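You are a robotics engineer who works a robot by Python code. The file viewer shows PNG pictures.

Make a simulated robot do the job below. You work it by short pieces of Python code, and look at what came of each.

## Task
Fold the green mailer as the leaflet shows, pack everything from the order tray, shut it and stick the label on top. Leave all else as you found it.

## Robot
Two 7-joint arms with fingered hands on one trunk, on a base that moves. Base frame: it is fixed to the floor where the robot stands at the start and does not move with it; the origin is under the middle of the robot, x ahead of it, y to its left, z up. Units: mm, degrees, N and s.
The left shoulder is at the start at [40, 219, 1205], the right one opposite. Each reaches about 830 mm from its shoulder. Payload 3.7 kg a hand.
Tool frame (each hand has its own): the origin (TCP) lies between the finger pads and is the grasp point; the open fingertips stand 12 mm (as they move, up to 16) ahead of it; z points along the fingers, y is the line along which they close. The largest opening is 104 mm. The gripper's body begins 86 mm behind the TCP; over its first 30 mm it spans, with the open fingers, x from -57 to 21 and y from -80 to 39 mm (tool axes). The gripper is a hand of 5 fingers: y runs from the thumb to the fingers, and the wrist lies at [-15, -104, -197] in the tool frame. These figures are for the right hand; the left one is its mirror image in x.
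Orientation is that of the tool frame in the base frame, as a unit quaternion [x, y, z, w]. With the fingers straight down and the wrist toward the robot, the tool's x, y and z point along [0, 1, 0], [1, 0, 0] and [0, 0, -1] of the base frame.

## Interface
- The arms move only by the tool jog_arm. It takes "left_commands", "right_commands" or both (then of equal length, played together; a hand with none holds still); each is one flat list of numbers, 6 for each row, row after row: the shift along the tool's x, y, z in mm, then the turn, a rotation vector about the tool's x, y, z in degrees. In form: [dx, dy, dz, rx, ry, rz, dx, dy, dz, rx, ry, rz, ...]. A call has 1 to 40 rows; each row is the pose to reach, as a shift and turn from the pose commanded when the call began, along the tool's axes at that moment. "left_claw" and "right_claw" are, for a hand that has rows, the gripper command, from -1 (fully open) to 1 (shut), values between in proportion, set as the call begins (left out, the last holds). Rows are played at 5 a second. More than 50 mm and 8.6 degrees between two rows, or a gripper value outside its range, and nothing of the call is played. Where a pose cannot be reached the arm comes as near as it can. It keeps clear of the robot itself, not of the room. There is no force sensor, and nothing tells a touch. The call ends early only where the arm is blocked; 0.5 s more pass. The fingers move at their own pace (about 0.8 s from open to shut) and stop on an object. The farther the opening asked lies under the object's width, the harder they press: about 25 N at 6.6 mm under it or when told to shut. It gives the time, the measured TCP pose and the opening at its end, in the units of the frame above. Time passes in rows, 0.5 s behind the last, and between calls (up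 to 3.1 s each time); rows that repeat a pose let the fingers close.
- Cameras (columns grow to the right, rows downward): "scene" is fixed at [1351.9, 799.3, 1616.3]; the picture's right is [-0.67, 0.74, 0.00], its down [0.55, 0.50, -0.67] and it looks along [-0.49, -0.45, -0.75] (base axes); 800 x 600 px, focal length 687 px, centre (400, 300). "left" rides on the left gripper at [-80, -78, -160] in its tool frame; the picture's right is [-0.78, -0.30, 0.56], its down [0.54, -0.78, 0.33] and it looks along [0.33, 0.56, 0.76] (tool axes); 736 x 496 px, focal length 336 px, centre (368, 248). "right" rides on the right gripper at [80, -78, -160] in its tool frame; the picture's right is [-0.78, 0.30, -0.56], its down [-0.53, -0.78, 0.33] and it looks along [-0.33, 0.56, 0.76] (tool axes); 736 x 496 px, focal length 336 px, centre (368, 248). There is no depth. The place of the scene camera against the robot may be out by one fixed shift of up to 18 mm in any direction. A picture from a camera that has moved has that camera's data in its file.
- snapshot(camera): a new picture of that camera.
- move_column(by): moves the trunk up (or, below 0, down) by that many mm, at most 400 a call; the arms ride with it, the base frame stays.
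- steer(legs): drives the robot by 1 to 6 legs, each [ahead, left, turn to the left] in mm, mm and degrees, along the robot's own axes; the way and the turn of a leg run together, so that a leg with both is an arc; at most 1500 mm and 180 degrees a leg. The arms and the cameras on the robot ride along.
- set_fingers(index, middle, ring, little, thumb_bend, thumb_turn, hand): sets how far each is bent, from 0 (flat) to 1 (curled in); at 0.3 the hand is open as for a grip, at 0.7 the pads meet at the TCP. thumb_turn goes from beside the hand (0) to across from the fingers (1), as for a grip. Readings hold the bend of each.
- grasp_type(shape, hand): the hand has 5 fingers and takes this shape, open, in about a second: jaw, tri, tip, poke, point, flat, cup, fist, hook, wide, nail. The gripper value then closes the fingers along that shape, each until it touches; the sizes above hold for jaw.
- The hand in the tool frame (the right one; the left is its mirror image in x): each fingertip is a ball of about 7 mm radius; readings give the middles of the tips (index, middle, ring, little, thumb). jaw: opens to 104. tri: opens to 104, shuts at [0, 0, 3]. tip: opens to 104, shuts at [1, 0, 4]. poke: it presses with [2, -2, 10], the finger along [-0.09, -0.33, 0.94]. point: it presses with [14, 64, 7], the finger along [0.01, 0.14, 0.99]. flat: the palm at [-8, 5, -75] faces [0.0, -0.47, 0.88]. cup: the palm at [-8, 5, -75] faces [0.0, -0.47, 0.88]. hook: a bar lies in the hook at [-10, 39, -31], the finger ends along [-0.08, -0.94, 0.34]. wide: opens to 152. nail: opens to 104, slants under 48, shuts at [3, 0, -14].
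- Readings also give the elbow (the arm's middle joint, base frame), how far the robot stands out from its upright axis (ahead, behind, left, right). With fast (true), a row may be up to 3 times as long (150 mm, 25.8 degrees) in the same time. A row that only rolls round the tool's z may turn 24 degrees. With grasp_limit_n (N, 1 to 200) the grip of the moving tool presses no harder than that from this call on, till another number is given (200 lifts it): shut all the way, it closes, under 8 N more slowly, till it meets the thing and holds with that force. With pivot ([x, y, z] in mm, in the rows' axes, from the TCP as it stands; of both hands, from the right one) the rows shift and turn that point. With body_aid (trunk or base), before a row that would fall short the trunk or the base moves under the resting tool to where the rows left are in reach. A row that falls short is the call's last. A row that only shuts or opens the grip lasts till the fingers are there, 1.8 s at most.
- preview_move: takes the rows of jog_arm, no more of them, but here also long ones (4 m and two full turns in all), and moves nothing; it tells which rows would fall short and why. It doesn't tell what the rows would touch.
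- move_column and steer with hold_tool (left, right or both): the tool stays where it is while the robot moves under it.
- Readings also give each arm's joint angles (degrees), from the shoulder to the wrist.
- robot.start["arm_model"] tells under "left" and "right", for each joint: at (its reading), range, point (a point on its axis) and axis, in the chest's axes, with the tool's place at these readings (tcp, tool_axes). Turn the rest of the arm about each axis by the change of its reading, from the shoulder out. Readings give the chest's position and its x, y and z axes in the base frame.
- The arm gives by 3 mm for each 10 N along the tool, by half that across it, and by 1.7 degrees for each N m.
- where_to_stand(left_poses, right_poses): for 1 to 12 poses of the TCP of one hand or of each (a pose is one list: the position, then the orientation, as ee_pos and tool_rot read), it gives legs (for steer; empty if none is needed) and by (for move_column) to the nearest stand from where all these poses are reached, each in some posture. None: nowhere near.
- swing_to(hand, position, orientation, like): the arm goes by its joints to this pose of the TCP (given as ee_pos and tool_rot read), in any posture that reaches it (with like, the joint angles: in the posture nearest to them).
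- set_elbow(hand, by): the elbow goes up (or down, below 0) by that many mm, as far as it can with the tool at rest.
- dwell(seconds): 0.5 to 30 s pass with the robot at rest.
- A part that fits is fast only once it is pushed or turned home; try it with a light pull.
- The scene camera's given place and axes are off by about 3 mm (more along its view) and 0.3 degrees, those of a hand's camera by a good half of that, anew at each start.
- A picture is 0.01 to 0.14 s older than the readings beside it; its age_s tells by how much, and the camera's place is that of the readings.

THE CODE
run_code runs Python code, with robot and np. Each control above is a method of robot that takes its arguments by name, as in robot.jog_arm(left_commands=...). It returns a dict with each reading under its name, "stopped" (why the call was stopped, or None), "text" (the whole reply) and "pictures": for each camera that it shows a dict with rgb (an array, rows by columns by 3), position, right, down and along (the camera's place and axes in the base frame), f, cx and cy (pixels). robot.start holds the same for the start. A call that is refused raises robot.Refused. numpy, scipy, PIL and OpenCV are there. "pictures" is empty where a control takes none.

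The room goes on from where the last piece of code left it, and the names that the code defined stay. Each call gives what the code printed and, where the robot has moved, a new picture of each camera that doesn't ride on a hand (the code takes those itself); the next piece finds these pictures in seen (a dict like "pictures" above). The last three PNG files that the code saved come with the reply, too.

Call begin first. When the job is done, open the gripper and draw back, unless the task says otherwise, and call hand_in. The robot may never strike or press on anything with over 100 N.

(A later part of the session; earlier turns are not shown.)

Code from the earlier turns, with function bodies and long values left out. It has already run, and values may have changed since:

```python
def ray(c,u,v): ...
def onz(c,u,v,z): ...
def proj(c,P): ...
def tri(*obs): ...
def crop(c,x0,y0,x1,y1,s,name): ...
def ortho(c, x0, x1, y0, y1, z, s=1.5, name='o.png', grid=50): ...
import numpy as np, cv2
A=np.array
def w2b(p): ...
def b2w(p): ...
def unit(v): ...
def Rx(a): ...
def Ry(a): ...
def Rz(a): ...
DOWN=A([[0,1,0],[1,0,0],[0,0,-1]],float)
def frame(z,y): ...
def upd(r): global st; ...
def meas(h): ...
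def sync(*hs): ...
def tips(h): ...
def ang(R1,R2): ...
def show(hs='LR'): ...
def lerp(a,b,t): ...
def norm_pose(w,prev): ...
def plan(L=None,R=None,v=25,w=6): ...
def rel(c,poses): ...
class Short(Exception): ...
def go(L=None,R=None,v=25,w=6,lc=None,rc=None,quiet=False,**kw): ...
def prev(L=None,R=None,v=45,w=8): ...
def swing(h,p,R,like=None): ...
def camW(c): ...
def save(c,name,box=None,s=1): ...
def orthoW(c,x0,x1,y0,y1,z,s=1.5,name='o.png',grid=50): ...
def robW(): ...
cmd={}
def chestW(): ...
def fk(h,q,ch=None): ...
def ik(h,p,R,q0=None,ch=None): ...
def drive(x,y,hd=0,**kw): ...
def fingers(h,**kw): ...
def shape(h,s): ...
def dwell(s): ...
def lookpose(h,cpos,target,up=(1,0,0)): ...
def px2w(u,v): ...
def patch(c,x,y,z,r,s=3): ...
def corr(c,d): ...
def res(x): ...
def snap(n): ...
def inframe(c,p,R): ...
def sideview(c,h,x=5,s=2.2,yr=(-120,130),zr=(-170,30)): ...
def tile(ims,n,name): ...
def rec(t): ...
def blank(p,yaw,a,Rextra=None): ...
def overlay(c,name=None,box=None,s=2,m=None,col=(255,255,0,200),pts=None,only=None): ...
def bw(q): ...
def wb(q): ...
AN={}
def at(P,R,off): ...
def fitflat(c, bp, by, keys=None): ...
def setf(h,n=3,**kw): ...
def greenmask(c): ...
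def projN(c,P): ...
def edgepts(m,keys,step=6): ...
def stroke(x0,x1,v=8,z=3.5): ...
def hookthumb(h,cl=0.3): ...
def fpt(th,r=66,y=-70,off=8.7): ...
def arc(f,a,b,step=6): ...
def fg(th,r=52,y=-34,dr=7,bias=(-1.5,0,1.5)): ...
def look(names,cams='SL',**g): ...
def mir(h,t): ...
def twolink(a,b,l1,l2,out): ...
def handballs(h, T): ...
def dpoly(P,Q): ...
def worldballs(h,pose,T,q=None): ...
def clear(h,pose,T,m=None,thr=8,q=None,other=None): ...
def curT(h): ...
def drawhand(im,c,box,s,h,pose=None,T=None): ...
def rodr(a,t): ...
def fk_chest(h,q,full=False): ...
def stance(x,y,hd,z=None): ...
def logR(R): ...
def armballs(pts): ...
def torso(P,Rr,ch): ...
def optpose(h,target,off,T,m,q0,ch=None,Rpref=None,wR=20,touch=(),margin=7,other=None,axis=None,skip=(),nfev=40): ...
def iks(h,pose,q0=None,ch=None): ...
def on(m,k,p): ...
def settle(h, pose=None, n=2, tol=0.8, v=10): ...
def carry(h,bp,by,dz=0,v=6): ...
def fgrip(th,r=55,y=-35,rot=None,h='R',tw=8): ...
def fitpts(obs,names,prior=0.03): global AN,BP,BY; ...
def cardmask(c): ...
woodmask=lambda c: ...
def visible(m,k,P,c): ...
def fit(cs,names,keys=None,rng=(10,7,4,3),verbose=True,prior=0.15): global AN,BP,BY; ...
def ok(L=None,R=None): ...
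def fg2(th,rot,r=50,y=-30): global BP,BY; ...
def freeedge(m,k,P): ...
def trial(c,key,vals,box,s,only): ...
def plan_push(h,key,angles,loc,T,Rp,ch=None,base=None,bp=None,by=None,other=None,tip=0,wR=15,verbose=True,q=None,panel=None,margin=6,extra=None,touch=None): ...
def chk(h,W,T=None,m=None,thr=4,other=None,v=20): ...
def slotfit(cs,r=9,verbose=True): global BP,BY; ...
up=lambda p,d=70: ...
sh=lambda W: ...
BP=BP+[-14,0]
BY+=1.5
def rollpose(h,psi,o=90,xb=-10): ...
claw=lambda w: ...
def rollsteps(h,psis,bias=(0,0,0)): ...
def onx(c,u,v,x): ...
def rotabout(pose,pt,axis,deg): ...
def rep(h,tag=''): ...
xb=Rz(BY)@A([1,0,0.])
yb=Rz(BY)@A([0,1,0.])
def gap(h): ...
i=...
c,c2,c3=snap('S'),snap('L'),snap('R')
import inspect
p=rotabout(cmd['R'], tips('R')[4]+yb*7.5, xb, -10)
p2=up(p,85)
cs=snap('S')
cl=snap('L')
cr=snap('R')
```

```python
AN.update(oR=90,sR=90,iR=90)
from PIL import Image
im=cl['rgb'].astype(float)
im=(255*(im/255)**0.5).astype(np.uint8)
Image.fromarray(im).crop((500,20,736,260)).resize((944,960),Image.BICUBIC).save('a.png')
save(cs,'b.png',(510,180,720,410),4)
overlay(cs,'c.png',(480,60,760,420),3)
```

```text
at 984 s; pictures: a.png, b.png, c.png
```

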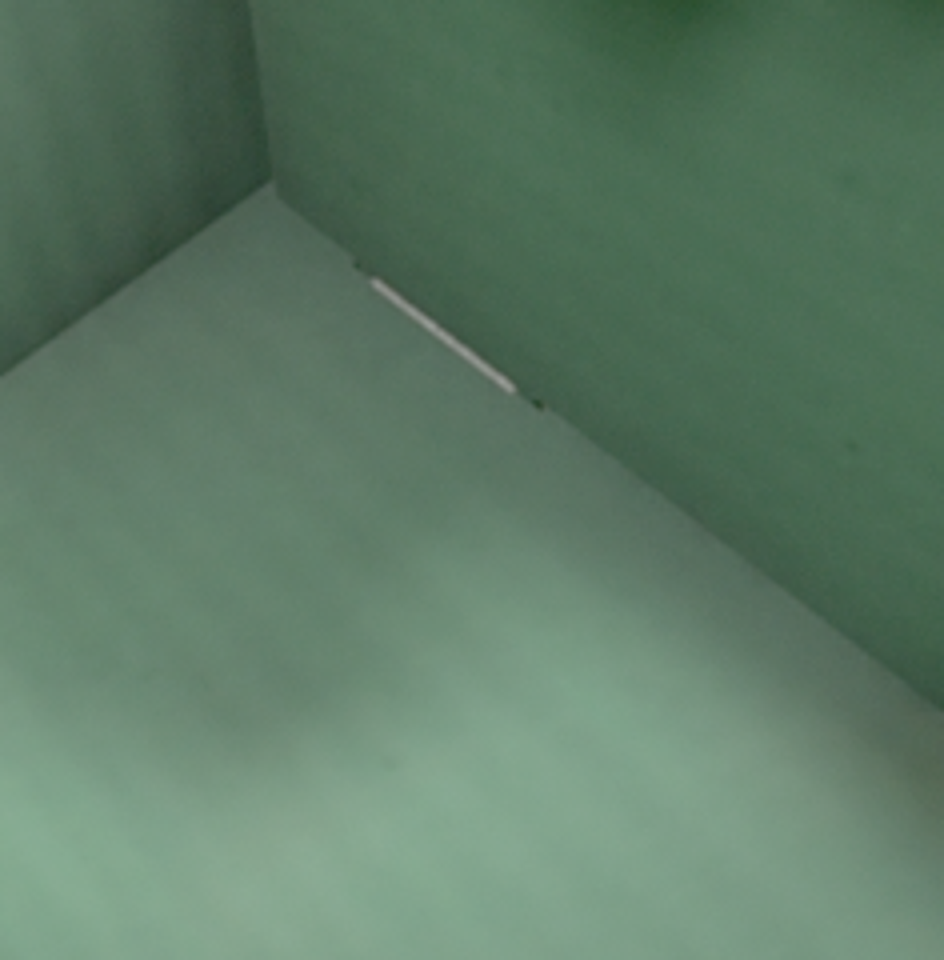

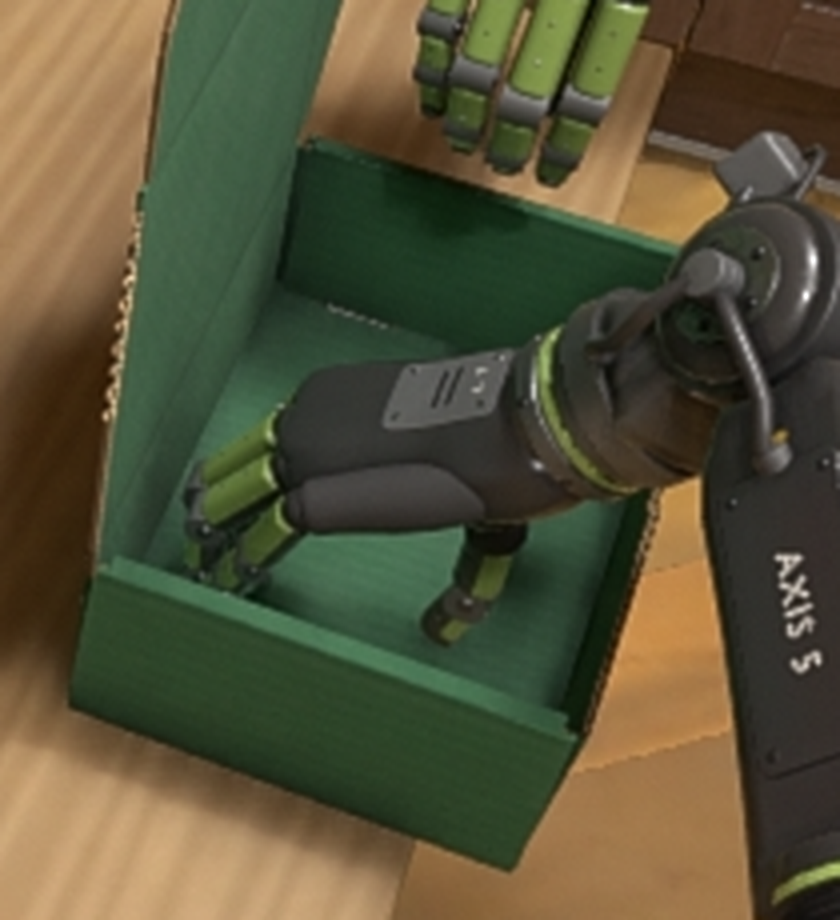

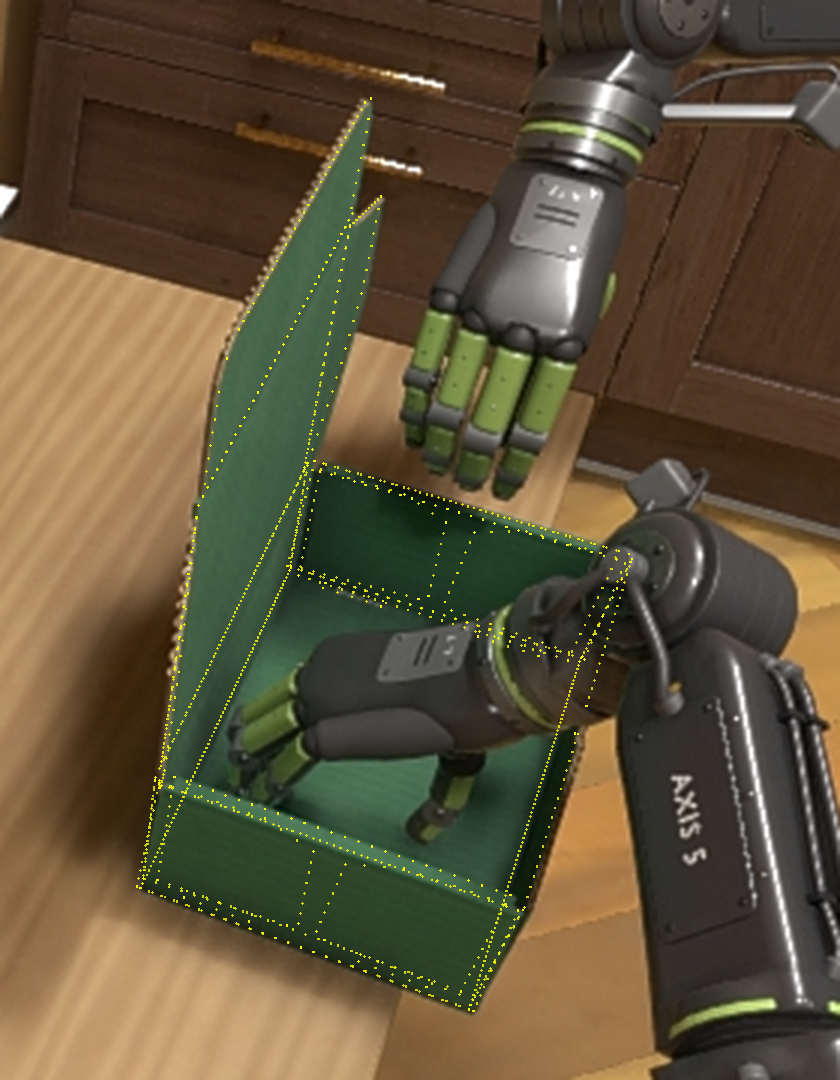

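```python
pr=(A([0,-300,190]),DOWN@Rz(0))
W=[(cmd['R'][0]+A([-10,-40,50]),cmd['R'][1])]
go(R=W,v=20)
p,R=cmd['L']
go(L=[(p+A([0,0,3.5]),R)],v=4)
p,R=cmd['L']
go(L=[(p+A([25,0,0]),R)],v=6)
cs=snap('S'); cl=snap('L'); cr=snap('R')
overlay(cs,'c.png',(460,60,760,420),3)
save(cl,'l.png')
```

```text
R p [  34.  -204.1  168.5] err [ 0.4  1.6 -0.1] 0.3deg w 33.6 q [53, 54, -48, 108, 104, -73, -44]
L p [61.2 -2.6 13.1] err [1.9 0.9 2.6] 0.5deg w 60.2 q [38, 24, -65, 110, 12, -87, 64]
L p [84.2 -2.5 12.6] err [-0.1  0.9  2.1] 0.5deg w 61.6 q [40, 23, -64, 106, 13, -85, 62]
at 987 s; pictures: scene, c.png, l.png
```

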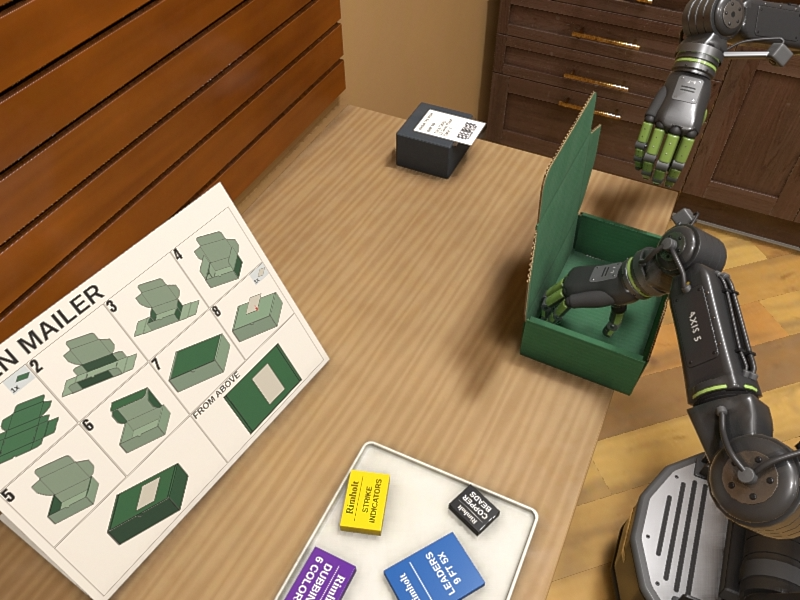

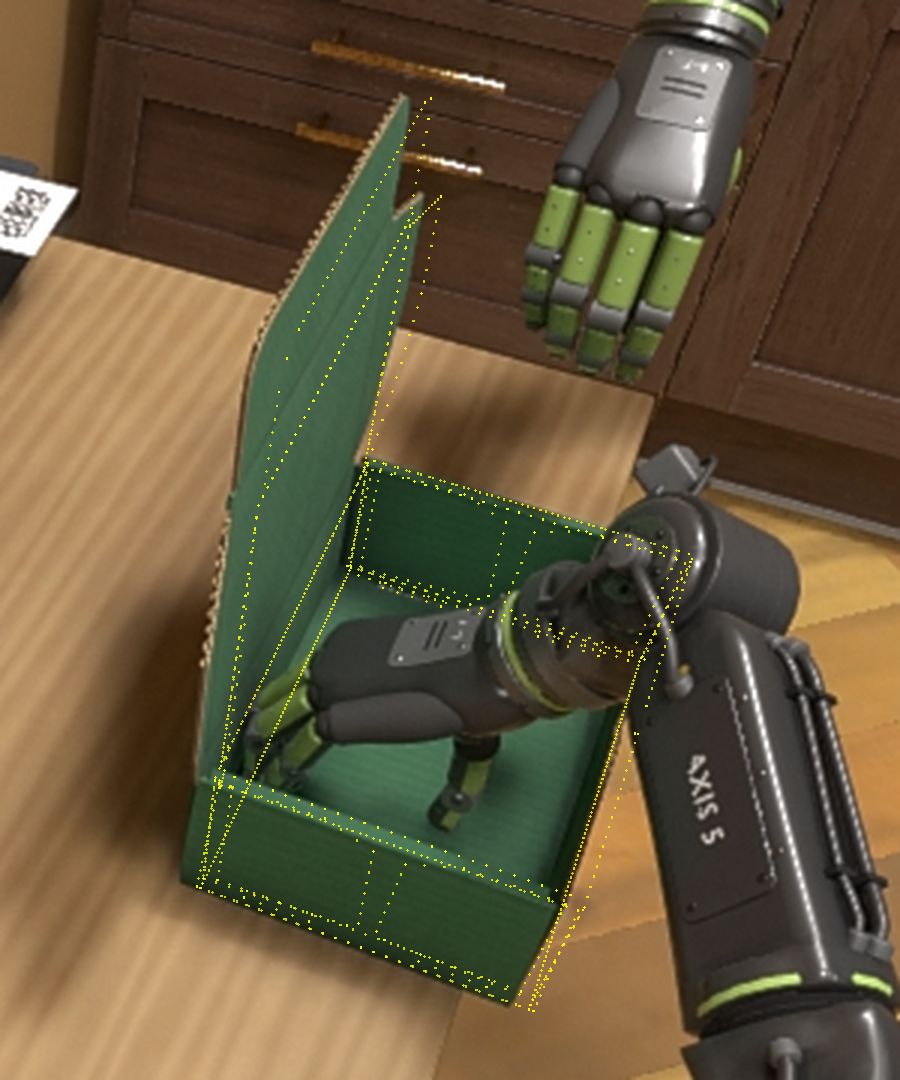

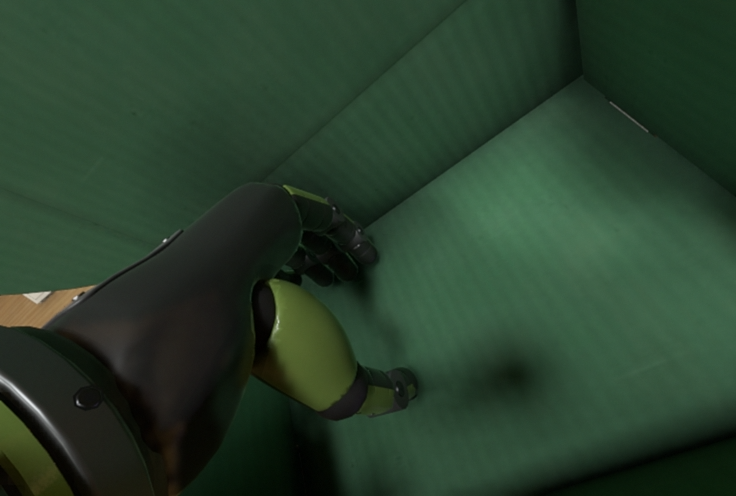

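```python
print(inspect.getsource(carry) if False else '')
p,R=cmd['L']
go(L=[(p+A([0,0,8]),R),(p+A([-22,0,14]),R)],v=8)
p,R=cmd['L']
go(L=[(p+A([0,0,110]),R),(p+A([-20,60,150]),R),(p+A([-20,180,150]),R)],v=20)
BP=BP+A([8,0])
cs=snap('S'); cl=snap('L'); cr=snap('R')
fit([cs],['x','y','yaw','lid','dL','dR','t'])
print(BP,BY,AN)
overlay(cs,'c.png',(460,60,760,420),3)
save(cl,'l.png'); save(cr,'r.png')
```

```text
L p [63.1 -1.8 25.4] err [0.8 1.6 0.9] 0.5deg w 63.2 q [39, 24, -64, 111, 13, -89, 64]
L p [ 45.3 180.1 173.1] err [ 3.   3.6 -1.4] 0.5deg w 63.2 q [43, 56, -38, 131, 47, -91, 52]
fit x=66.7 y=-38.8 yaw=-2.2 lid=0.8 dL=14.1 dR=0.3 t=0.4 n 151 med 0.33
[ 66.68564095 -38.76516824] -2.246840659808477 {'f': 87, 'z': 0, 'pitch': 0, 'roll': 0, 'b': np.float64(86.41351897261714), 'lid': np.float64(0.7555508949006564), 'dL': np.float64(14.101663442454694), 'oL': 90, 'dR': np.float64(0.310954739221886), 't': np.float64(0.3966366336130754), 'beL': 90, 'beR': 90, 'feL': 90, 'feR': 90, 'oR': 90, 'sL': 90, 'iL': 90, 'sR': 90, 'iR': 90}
at 992 s; pictures: scene, c.png, l.png, r.png
```

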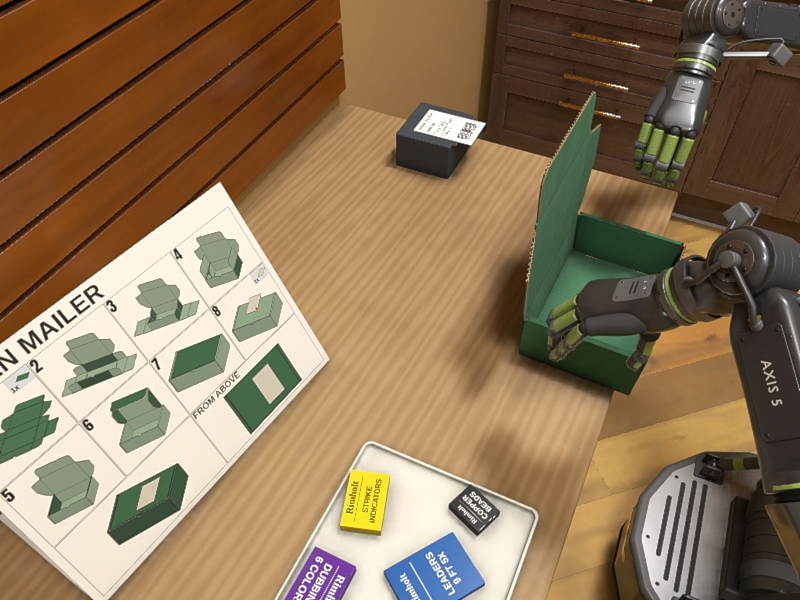

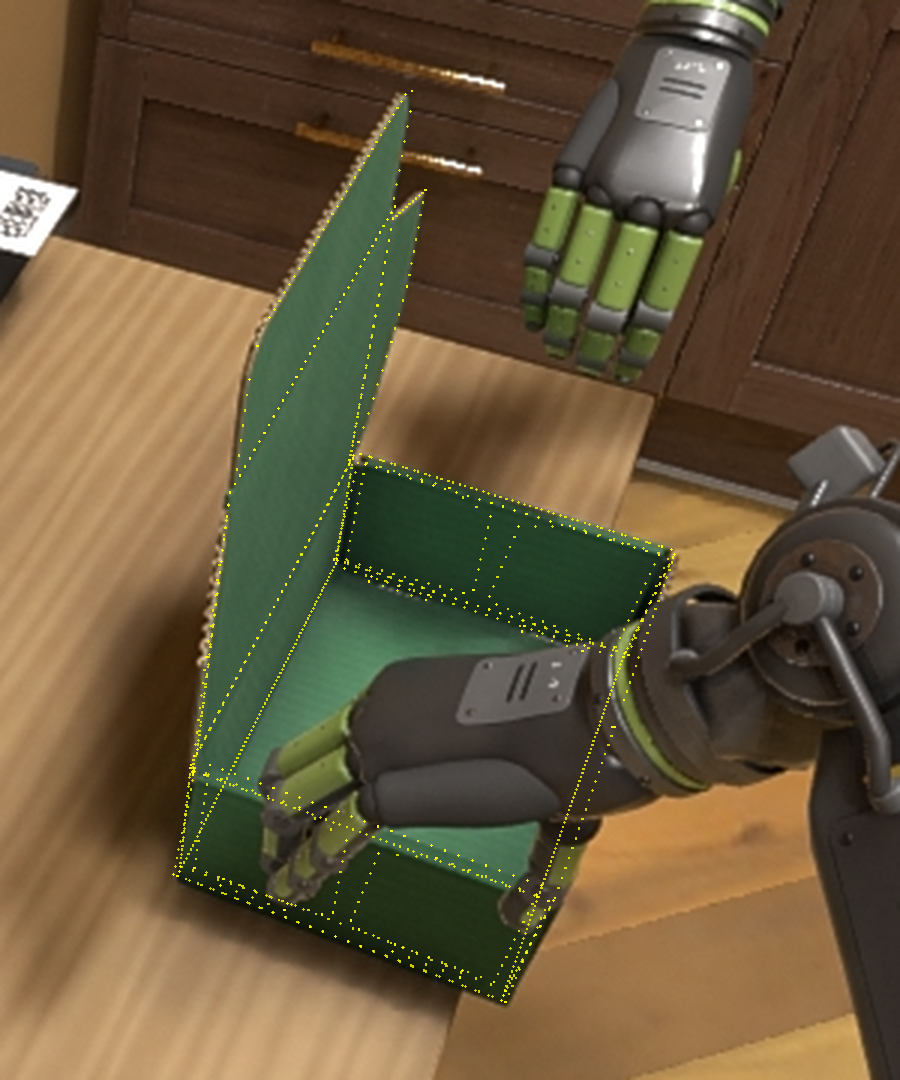

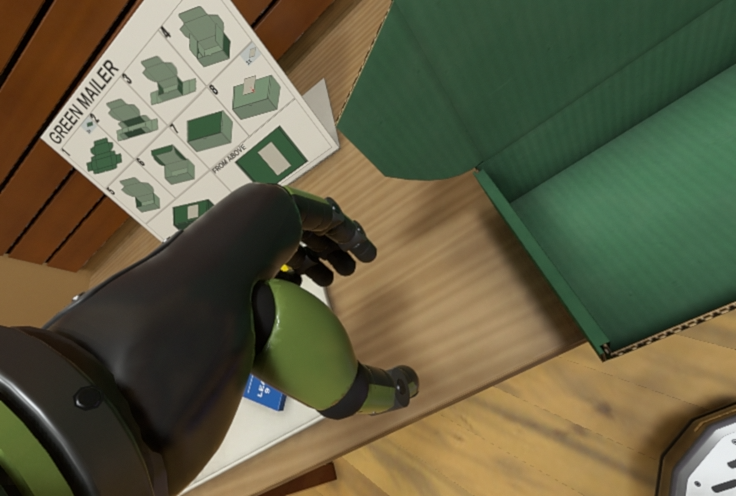

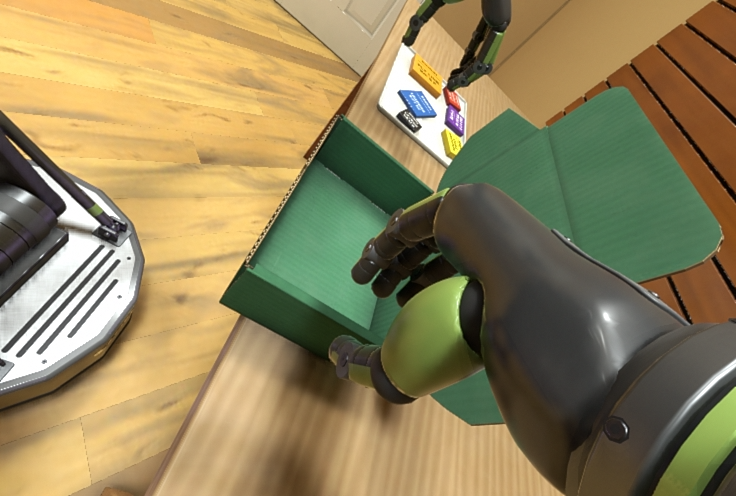

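```python
xb=Rz(BY)@A([1,0,0]); yb=Rz(BY)@A([0,1,0])
Rg=Rz(BY)@frame([0,0.16,-0.987],[0,0.987,0.16])
pg=bw([-12,-125,48])
Wp=[(pg+A([0,0,80]),Rg),(pg,Rg)]
print(chk('R',Wp))
go(R=Wp[:1],v=20); settle('R')
go(R=Wp[1:],v=12)
print(np.round([wb(t) for t in tips('R')],1))
go(R=[Wp[1],Wp[1]],rc=1,grasp_limit_n=10)
print(np.round([wb(t) for t in tips('R')],1))
```

```text
every row is in reach right fingertips at the last pose, as now bent (base frame): [[520.0, 541.0, 850.0], [524.0, 525.0, 849.0], [528.0, 508.0, 853.0], [532.0, 494.0, 865.0], [477.0, 523.0, 843.0]]
None
R p [  50.3 -159.1  127.6] err [ 0.5  4.1 -0.4] 0.5deg w 33.6 q [51, 46, -52, 104, 97, -68, -44]
R p [  49.5 -161.2   47.3] err [-0.3  2.  -0.7] 0.5deg w 33.6 q [44, 45, -55, 97, 95, -61, -54]
[[ -18.6  -99.3   47.5]
 [  -1.5 -100.    47.5]
 [  15.4 -100.9   50.9]
 [  29.3  -99.6   63.3]
 [ -12.1 -146.    40.7]]
R p [  49.4 -161.1   47.6] err [-0.4  2.1 -0.4] 0.4deg w 2.4 q [44, 45, -55, 98, 95, -61, -54]
[[ -18.7 -113.1   45.7]
 [  -2.  -116.4   44.4]
 [  16.1 -116.6   47.5]
 [  30.9 -119.4   59.9]
 [ -13.6 -134.9   42.5]]
at 999 s; pictures: scene
```

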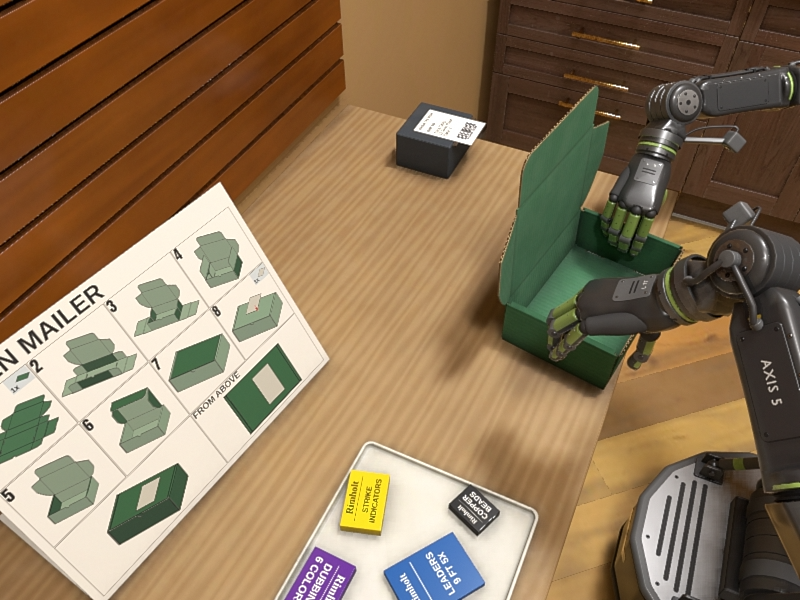

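```python
cs=snap('S'); cl=snap('L')
g0=bw([-12,-125,0])[:2]
BY=BY-8; BP=g0-(Rz(BY)@A([-12,-125,0]))[:2]
fit([cs,cl],['x','y','yaw','lid','dL','dR','t'])
print(BP,BY)
overlay(cs,'c.png',(460,60,760,420),3)
overlay(cl,'l.png',None,1.5)
```

```text
fit x=81.4 y=-37.8 yaw=-10.1 lid=0.5 dL=14.0 dR=-0.7 t=-0.4 n 197 med 0.37
[ 81.44450104 -37.80613666] -10.072436590843632
at 999 s; pictures: c.png, l.png
```

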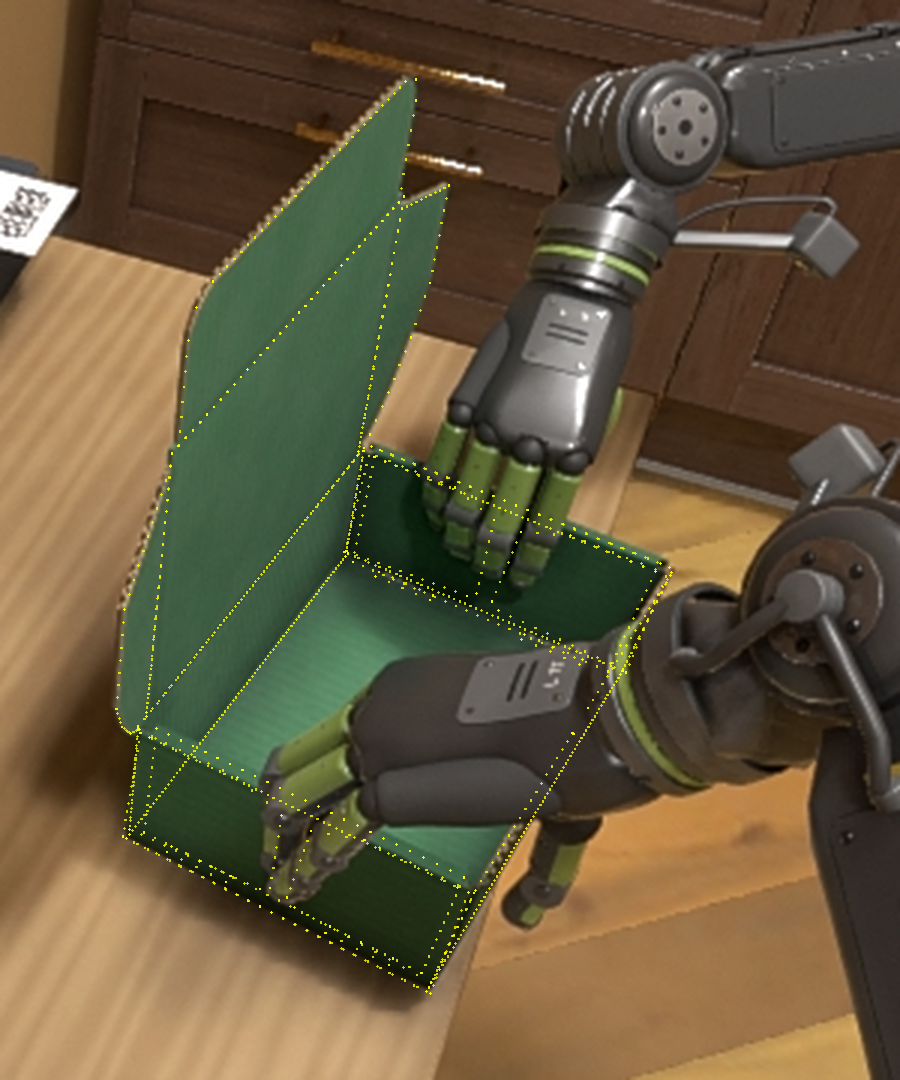

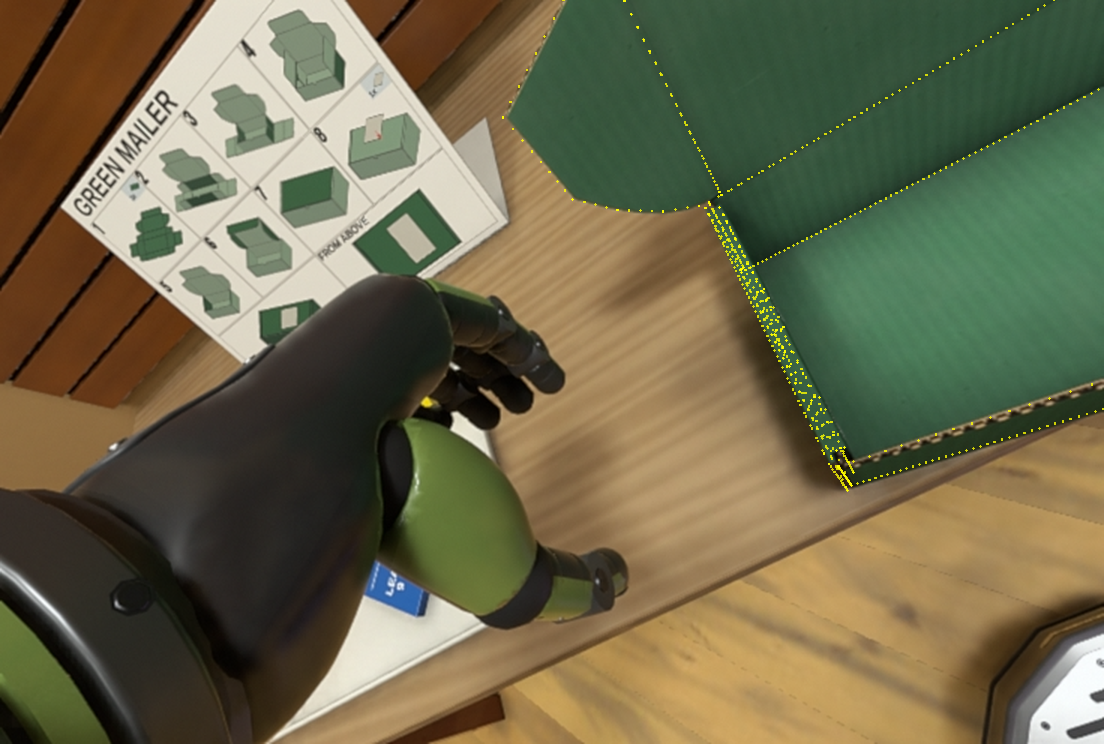

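```python
def boxmove(h,bp,by,v=8,w=2):
    global BP,BY
    p,R=cmd[h]
    loc=Rz(-BY)@(p-A([BP[0],BP[1],0]))
    Rl=Rz(-BY)@R
    pn=A([bp[0],bp[1],0])+Rz(by)@loc; Rn=Rz(by)@Rl
    print(ok(**{h:[(pn,Rn)]})[:200])
    go(**{h:[(pn,Rn)]},v=v,w=w)
    BP=A(bp,).astype(float); BY=by
boxmove('R',[135,20],0)
p=cmd['R']
go(R=[p,p],rc=claw(34),grasp_limit_n=200)
go(R=[up(p,85)],v=15)
cs=snap('S'); cl=snap('L'); cr=snap('R')
fit([cs,cl],['x','y','yaw','lid','dL','dR','t'])
print(BP,BY)
overlay(cs,'c.png',(400,60,760,460),3)
save(cr,'r.png')
```

```text
every row is in reach right fingertips at the last pose, as now bent (base frame): [[579.0, 482.0, 847.0], [585.0, 466.0, 847.0], [590.0, 450.0, 850.0], [594.0, 435.0, 862.0], [562.0, 469.0, 845.0]]
R p [ 127.2 -106.9   47.4] err [ 1.4  2.1 -0.6] 0.3deg w 2.0 q [55, 25, -57, 68, 98, -73, -69]
R p [ 127.2 -107.1   47.2] err [ 1.4  1.9 -0.8] 0.3deg w 34.0 q [55, 25, -57, 68, 98, -73, -69]
R p [ 127.2 -105.9  135.6] err [1.4 3.1 2.6] 0.3deg w 34.3 q [63, 28, -56, 75, 100, -78, -60]
fit x=139.6 y=20.1 yaw=-1.0 lid=0.3 dL=13.9 dR=-0.9 t=-0.0 n 299 med 0.41
[139.61287071  20.11314606] -0.9560620519829611
at 1005 s; pictures: scene, c.png, r.png
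```

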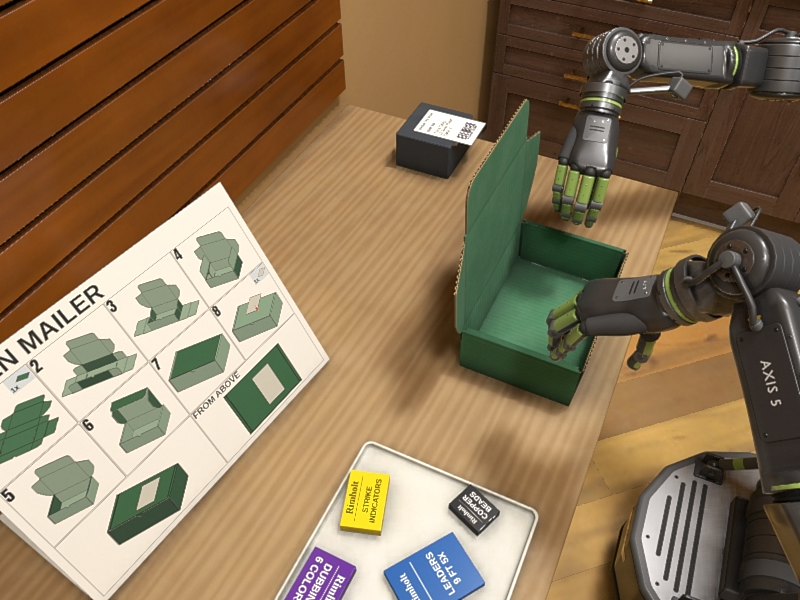

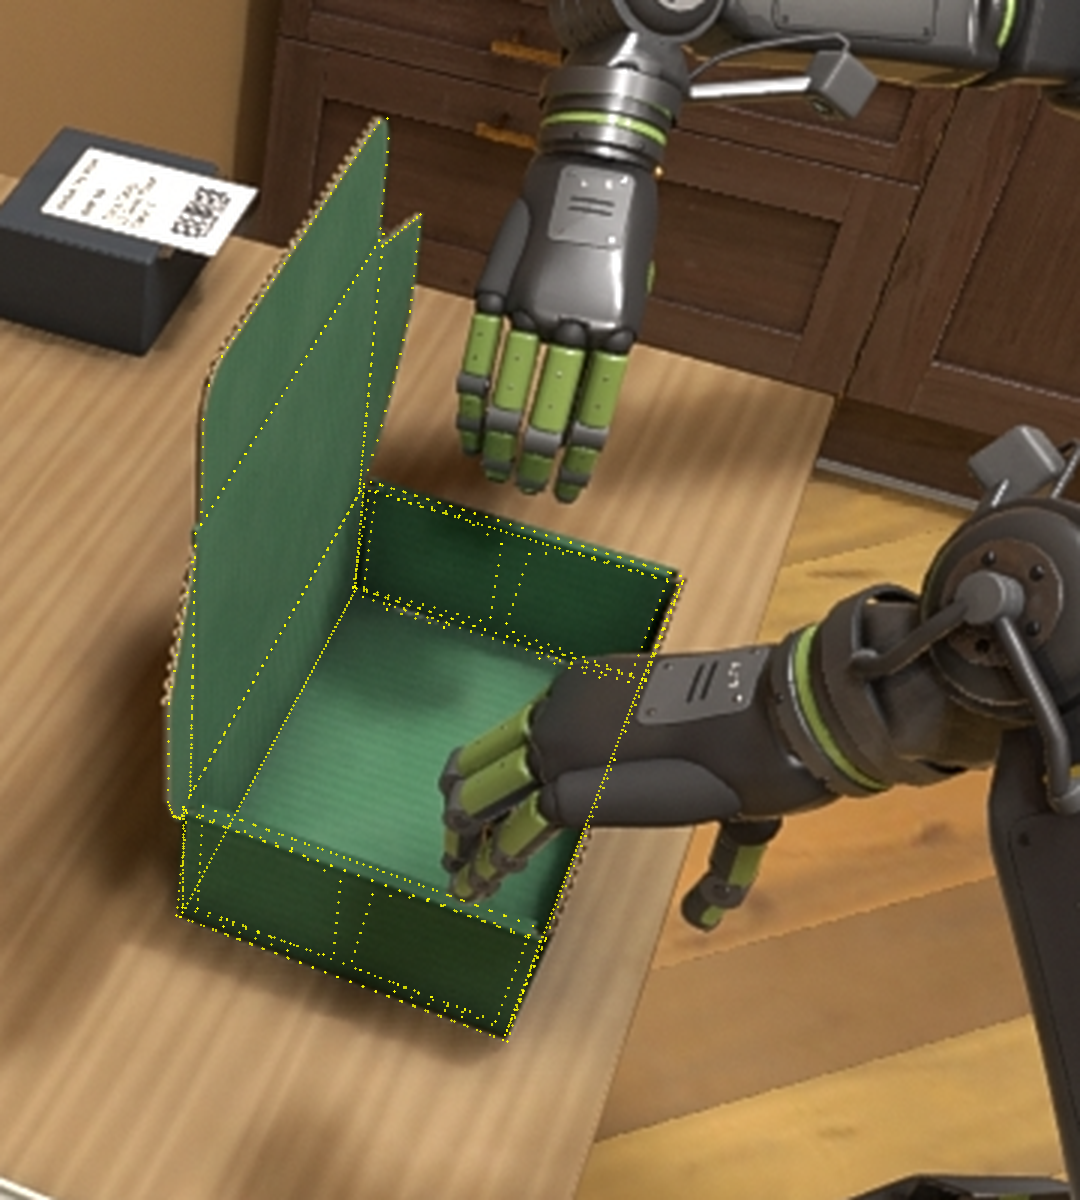

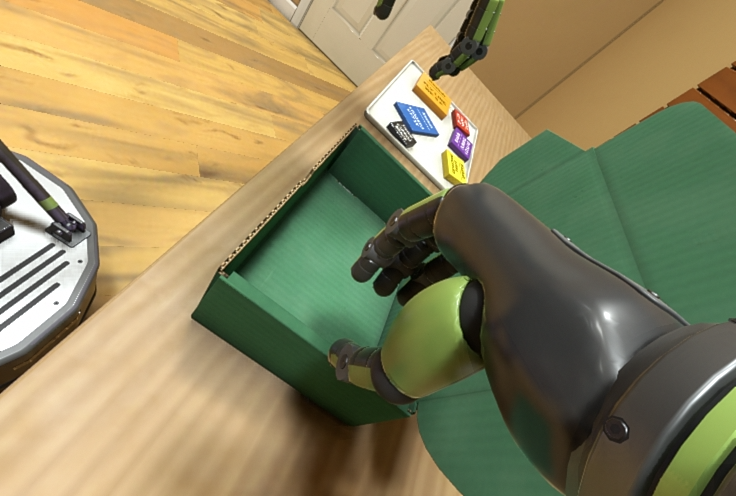

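```python
xb=Rz(BY)@A([1,0,0]); yb=Rz(BY)@A([0,1,0])
p,R=cmd['R']
Wp=[(A([90,-130,190]),R),(A([20,-300,210]),Rz(-40)@R),(A([0,-440,210]),Rz(-50)@R)]
print(chk('R',Wp))
go(R=Wp,v=35,w=8)
go(L=[(A([45,190,220]),DOWN)],v=30)
drive(-345,150,0)
show()
cl=snap('L'); cr=snap('R'); save(cl,'l.png'); save(cr,'r.png')
```

```text
every row is in reach right fingertips at the last pose, as now bent (base frame): [[244.0, 491.0, 1012.0], [237.0, 476.0, 1012.0], [230.0, 460.0, 1015.0], [224.0, 446.0, 1028.0], [198.0, 506.0, 1005.
None
R p [   0.7 -439.3  208.8] err [ 0.7  0.7 -1.2] 0.4deg w 33.7 q [42, 104, -50, 111, 134, -45, -55]
L p [ 47.9 194.8 220.7] err [2.9 4.8 0.7] 0.3deg w 63.2 q [49, 56, -34, 130, 54, -97, 50]
drive None [-343.4  145.9] 0.0
L p [ 92.9 391.1 219.5] err [0. 0. 0.] 0.0deg w 63.2 q [49, 56, -34, 130, 54, -97, 50]
R p [  34.3 -240.2  209.6] err [0. 0. 0.] 0.0deg w 33.7 q [41, 104, -50, 111, 134, -46, -54]
at 1012 s; pictures: scene, l.png, r.png
```

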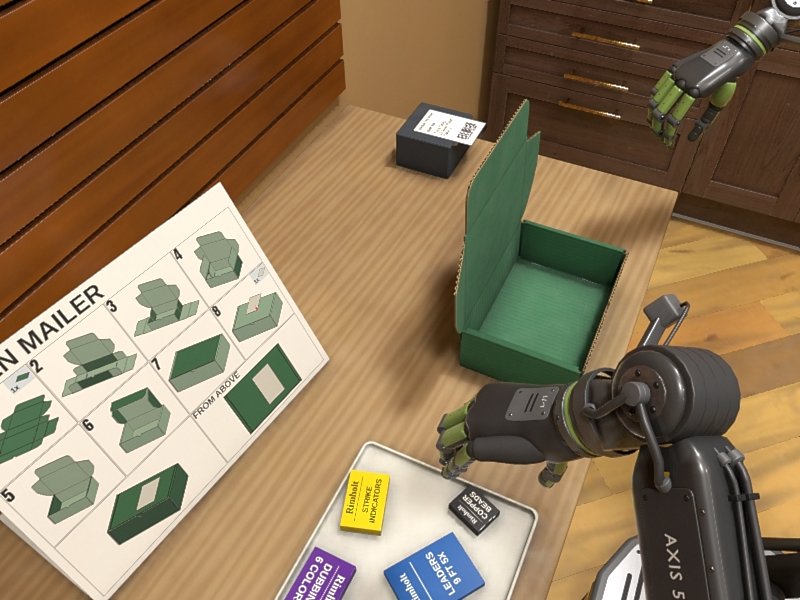

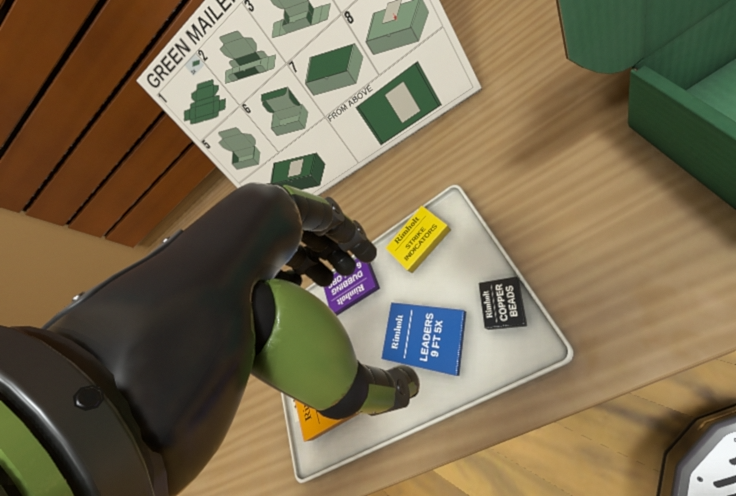

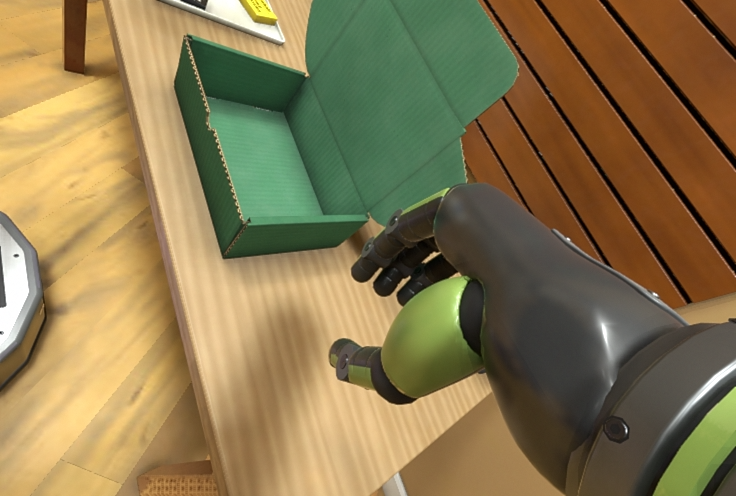

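```python
V=[cl]
cs_tray=snap('S')
poses=[(A([120,600,200]),DOWN),(A([140,690,150]),DOWN),(A([30,640,130]),Rz(-25)@DOWN)]
print(ok(L=poses)[:300])
for ps in poses:
    go(L=[ps],v=35); dwell(0.5)
    V.append(snap('L'))
for i in (1,2,3): save(V[i],f'v{i}.png',None,1.5)
```

```text
every row is in reach left fingertips at the last pose, as now bent (base frame): [[1247.0, 746.0, 927.0], [1263.0, 743.0, 927.0], [1279.0, 741.0, 931.0], [1294.0, 737.0, 943.0], [1264.0, 824.0, 928.0]]
L p [117.5 597.4 199. ] err [-2.5 -2.6 -1. ] 0.3deg w 63.2 q [28, 84, -22, 105, 75, -62, 19]
L p [139.3 687.3 150.1] err [-0.7 -2.7  0.1] 0.2deg w 63.2 q [27, 79, -23, 84, 81, -56, -2]
L p [ 29.5 639.8 131.1] err [-0.5 -0.2  1.1] 0.3deg w 63.7 q [23, 106, -49, 102, 130, -32, -46]
at 1019 s; pictures: scene, v1.png, v2.png, v3.png
```

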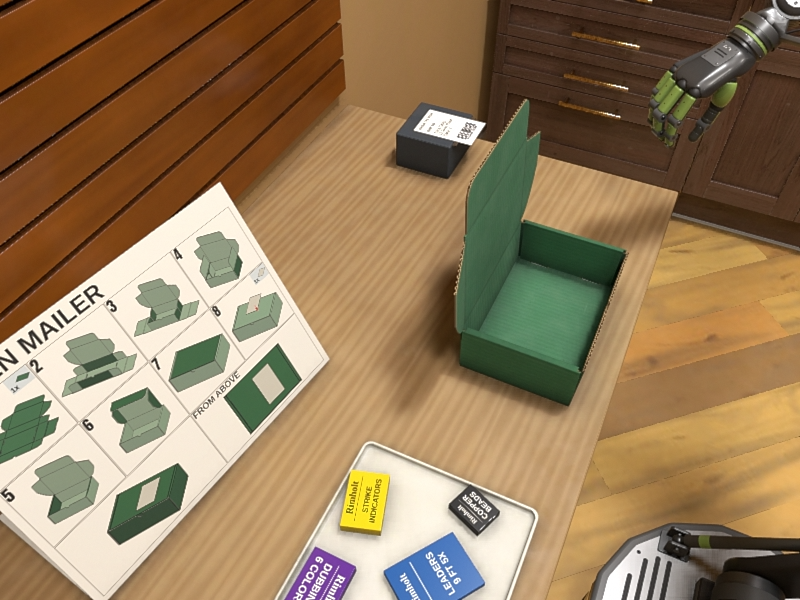

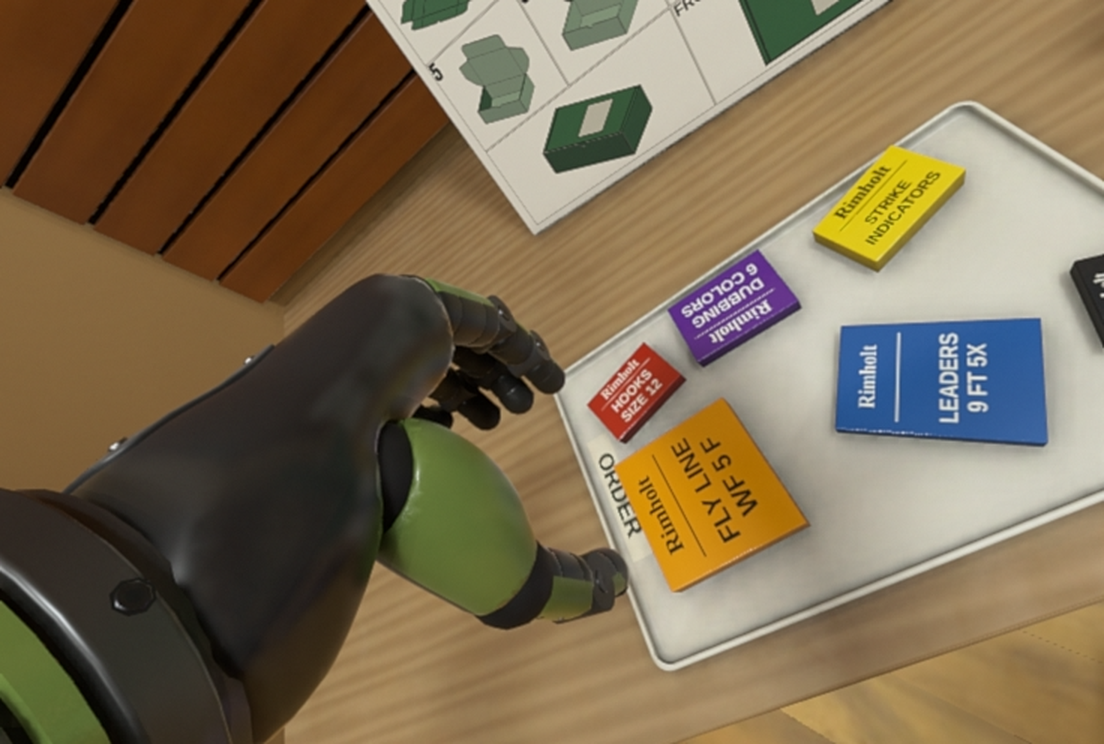

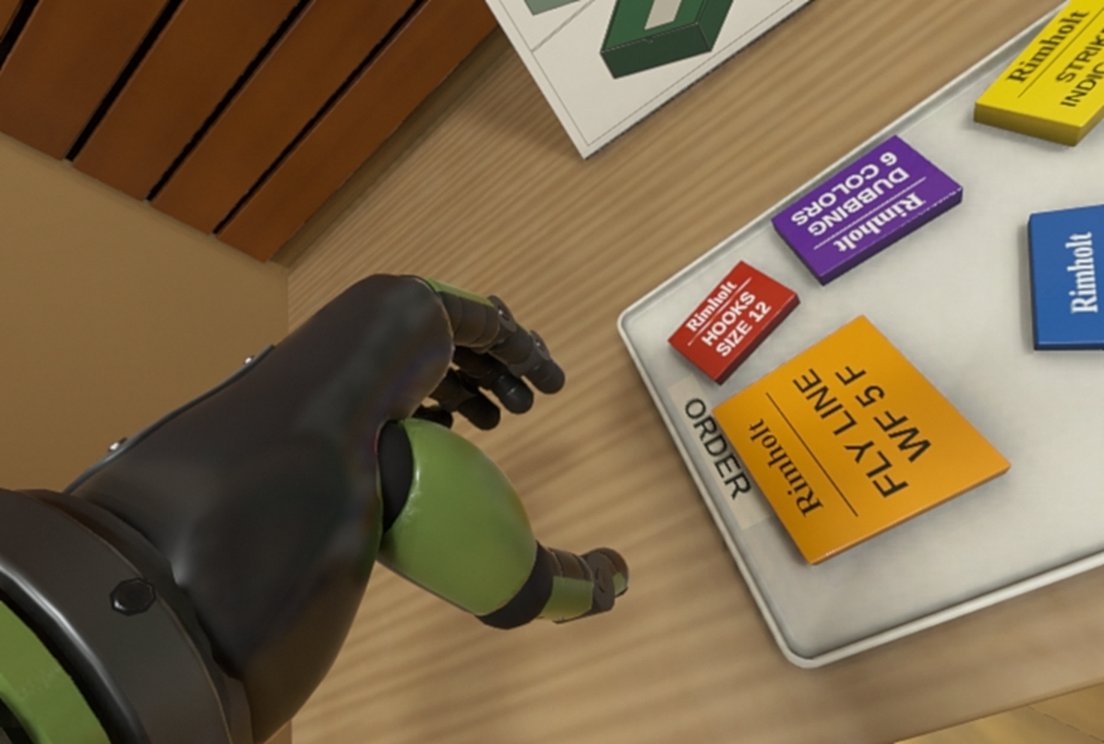

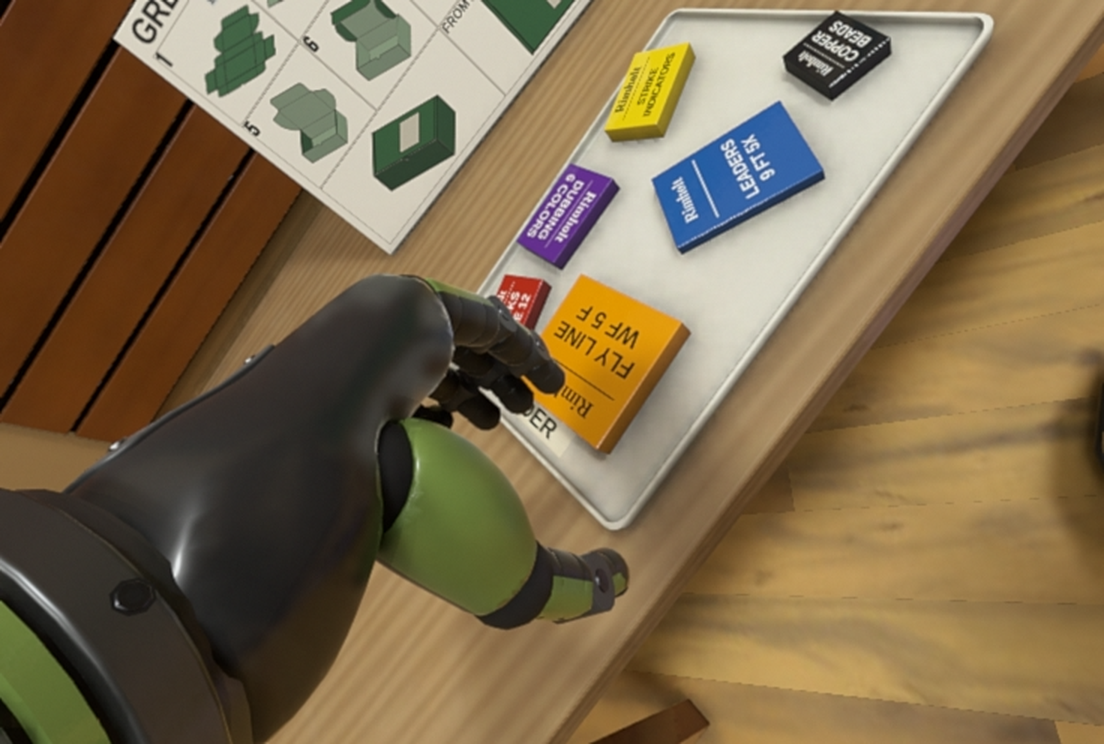

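```python
import cv2
from scipy.optimize import least_squares
from scipy import ndimage as ndi
VS=V+[snap('S')]
def cub(x,y,yaw,a,b,zt,zb=3.5):
    P=A([[sx*a/2,sy*b/2,z] for z in (zt,zb) for sx,sy in ((1,1),(-1,1),(-1,-1),(1,-1))])
    return (Rz(yaw)@P.T).T+A([x,y,0])
def cmask(c,name):
    hsv=cv2.cvtColor(c['rgb'],cv2.COLOR_RGB2HSV).astype(int); H,S,Vv=hsv[...,0]*2,hsv[...,1],hsv[...,2]
    if name=='yellow': m=(H>46)&(H<64)&(S>150)
    if name=='orange': m=(H>24)&(H<44)&(S>175)
    if name=='red': m=((H<12)|(H>345))&(S>130)&(Vv>50)
    if name=='purple': m=(H>255)&(H<305)&(S>100)
    if name=='blue': m=(H>200)&(H<235)&(S>100)
    if name=='black': m=(Vv<75)&(S<120)
    return m
init={'yellow':(1,(890,205),22),'purple':(1,(735,305),22),'red':(1,(636,392),20),'orange':(1,(712,495),30),'blue':(1,(940,380),14),'black':(3,(836,55),22)}
dirs=A([[np.cos(t),np.sin(t)] for t in np.linspace(0,2*np.pi,48,endpoint=False)])
def blob(c,name,P0,r=60):
    m=cmask(c,name)
    ring=A([proj(c,P0+A([r*np.cos(t),r*np.sin(t),0])) for t in np.linspace(0,6.28,20)])[:,:2]
    roi=np.zeros(m.shape,np.uint8); cv2.fillPoly(roi,[np.round(ring).astype(np.int32)],1)
    m=ndi.binary_opening(ndi.binary_fill_holes(ndi.binary_closing(m,iterations=1)),iterations=1)&(roi>0)
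    lab,n=ndi.label(m)
    if n==0: return None
    k=np.argmax(ndi.sum(m,lab,range(1,n+1)))+1
    vv,uu=np.nonzero(lab==k)
    if uu.min()<2 or vv.min()<2 or uu.max()>m.shape[1]-3 or vv.max()>m.shape[0]-3: return None
    return np.c_[uu,vv].astype(float)
use={'yellow':[0,1,3,4],'purple':[1,2,3],'red':[1,2],'orange':[1,2],'blue':[0,1,3],'black':[0,3,4]}
IT={}
def fititem(name,cams,P0,x0=None,r=75,zb=3.5):
    obs=[]
    for c in cams:
        b=blob(c,name,P0,r)
        if b is not None: obs.append((c,(b@dirs.T).max(0)+0.5))
    def res(q):
        P=cub(*q,zb=zb); out=[]
        for c,s in obs:
            uv=A([proj(c,p)[:2] for p in P]); out.append((uv@dirs.T).max(0)-s)
        return np.concatenate(out)
    best=None
    for yw in ([-60,-30,0,30] if x0 is None else [x0[2]]):
        r_=least_squares(res,[P0[0],P0[1],yw,50,60,P0[2]] if x0 is None else x0,loss='soft_l1')
        if best is None or r_.cost<best.cost: best=r_
    return best.x,len(obs),np.sqrt(np.mean(best.fun**2))
for name,(vi,(u,v),z) in init.items():
    P0=onz(VS[vi],u/1.5,v/1.5,z)
    q,n,e=fititem(name,[VS[i] for i in use[name]],P0,r=50 if name in('black','red') else 80)
    IT[name]=q; print(name,np.round(q,1),n,round(e,2))
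from PIL import ImageDraw
def drawit(c,name,s=2,items=None,box=None):
    im=Image.fromarray(c['rgb']); im=im.resize((int(im.width*s),int(im.height*s)),Image.BICUBIC); d=ImageDraw.Draw(im)
    for q in (items or IT).values():
        uv=(A([proj(c,p)[:2] for p in cub(*q)])+0.5)*s
        for i in range(4):
            for a_,b_ in ((i,(i+1)%4),(i,i+4),(i+4,(i+1)%4+4)): d.line([tuple(uv[a_]),tuple(uv[b_])],fill=(0,255,255),width=1)
    if box: im=im.crop([int(b*s) for b in box])
    im.save(name)
drawit(VS[1],'v1.png',2.5,box=(330,40,736,470)); drawit(VS[3],'v3.png',2.5,box=(290,0,700,370))
orthoW(VS[1],0,330,300,760,4,s=2,name='o.png')
```

```text
yellow [250.2 397.1 -73.4  69.9  46.9  20.6] 4 1.24
purple [250.5 514.5 -90.4  77.5  51.3  16.5] 3 1.03
red [233.  610.2  16.5  41.6  68.2  16.6] 2 0.73
orange [137.6 598.5 -87.8  93.3  92.5  21.2] 2 1.12
blue [135.5 447.2 -35.1  65.5  93.1  15.3] 3 1.15
black [124.6 349.8 -22.3  47.   38.1  16.2] 3 2.76
at 1019 s; pictures: v1.png, v3.png, o.png
```

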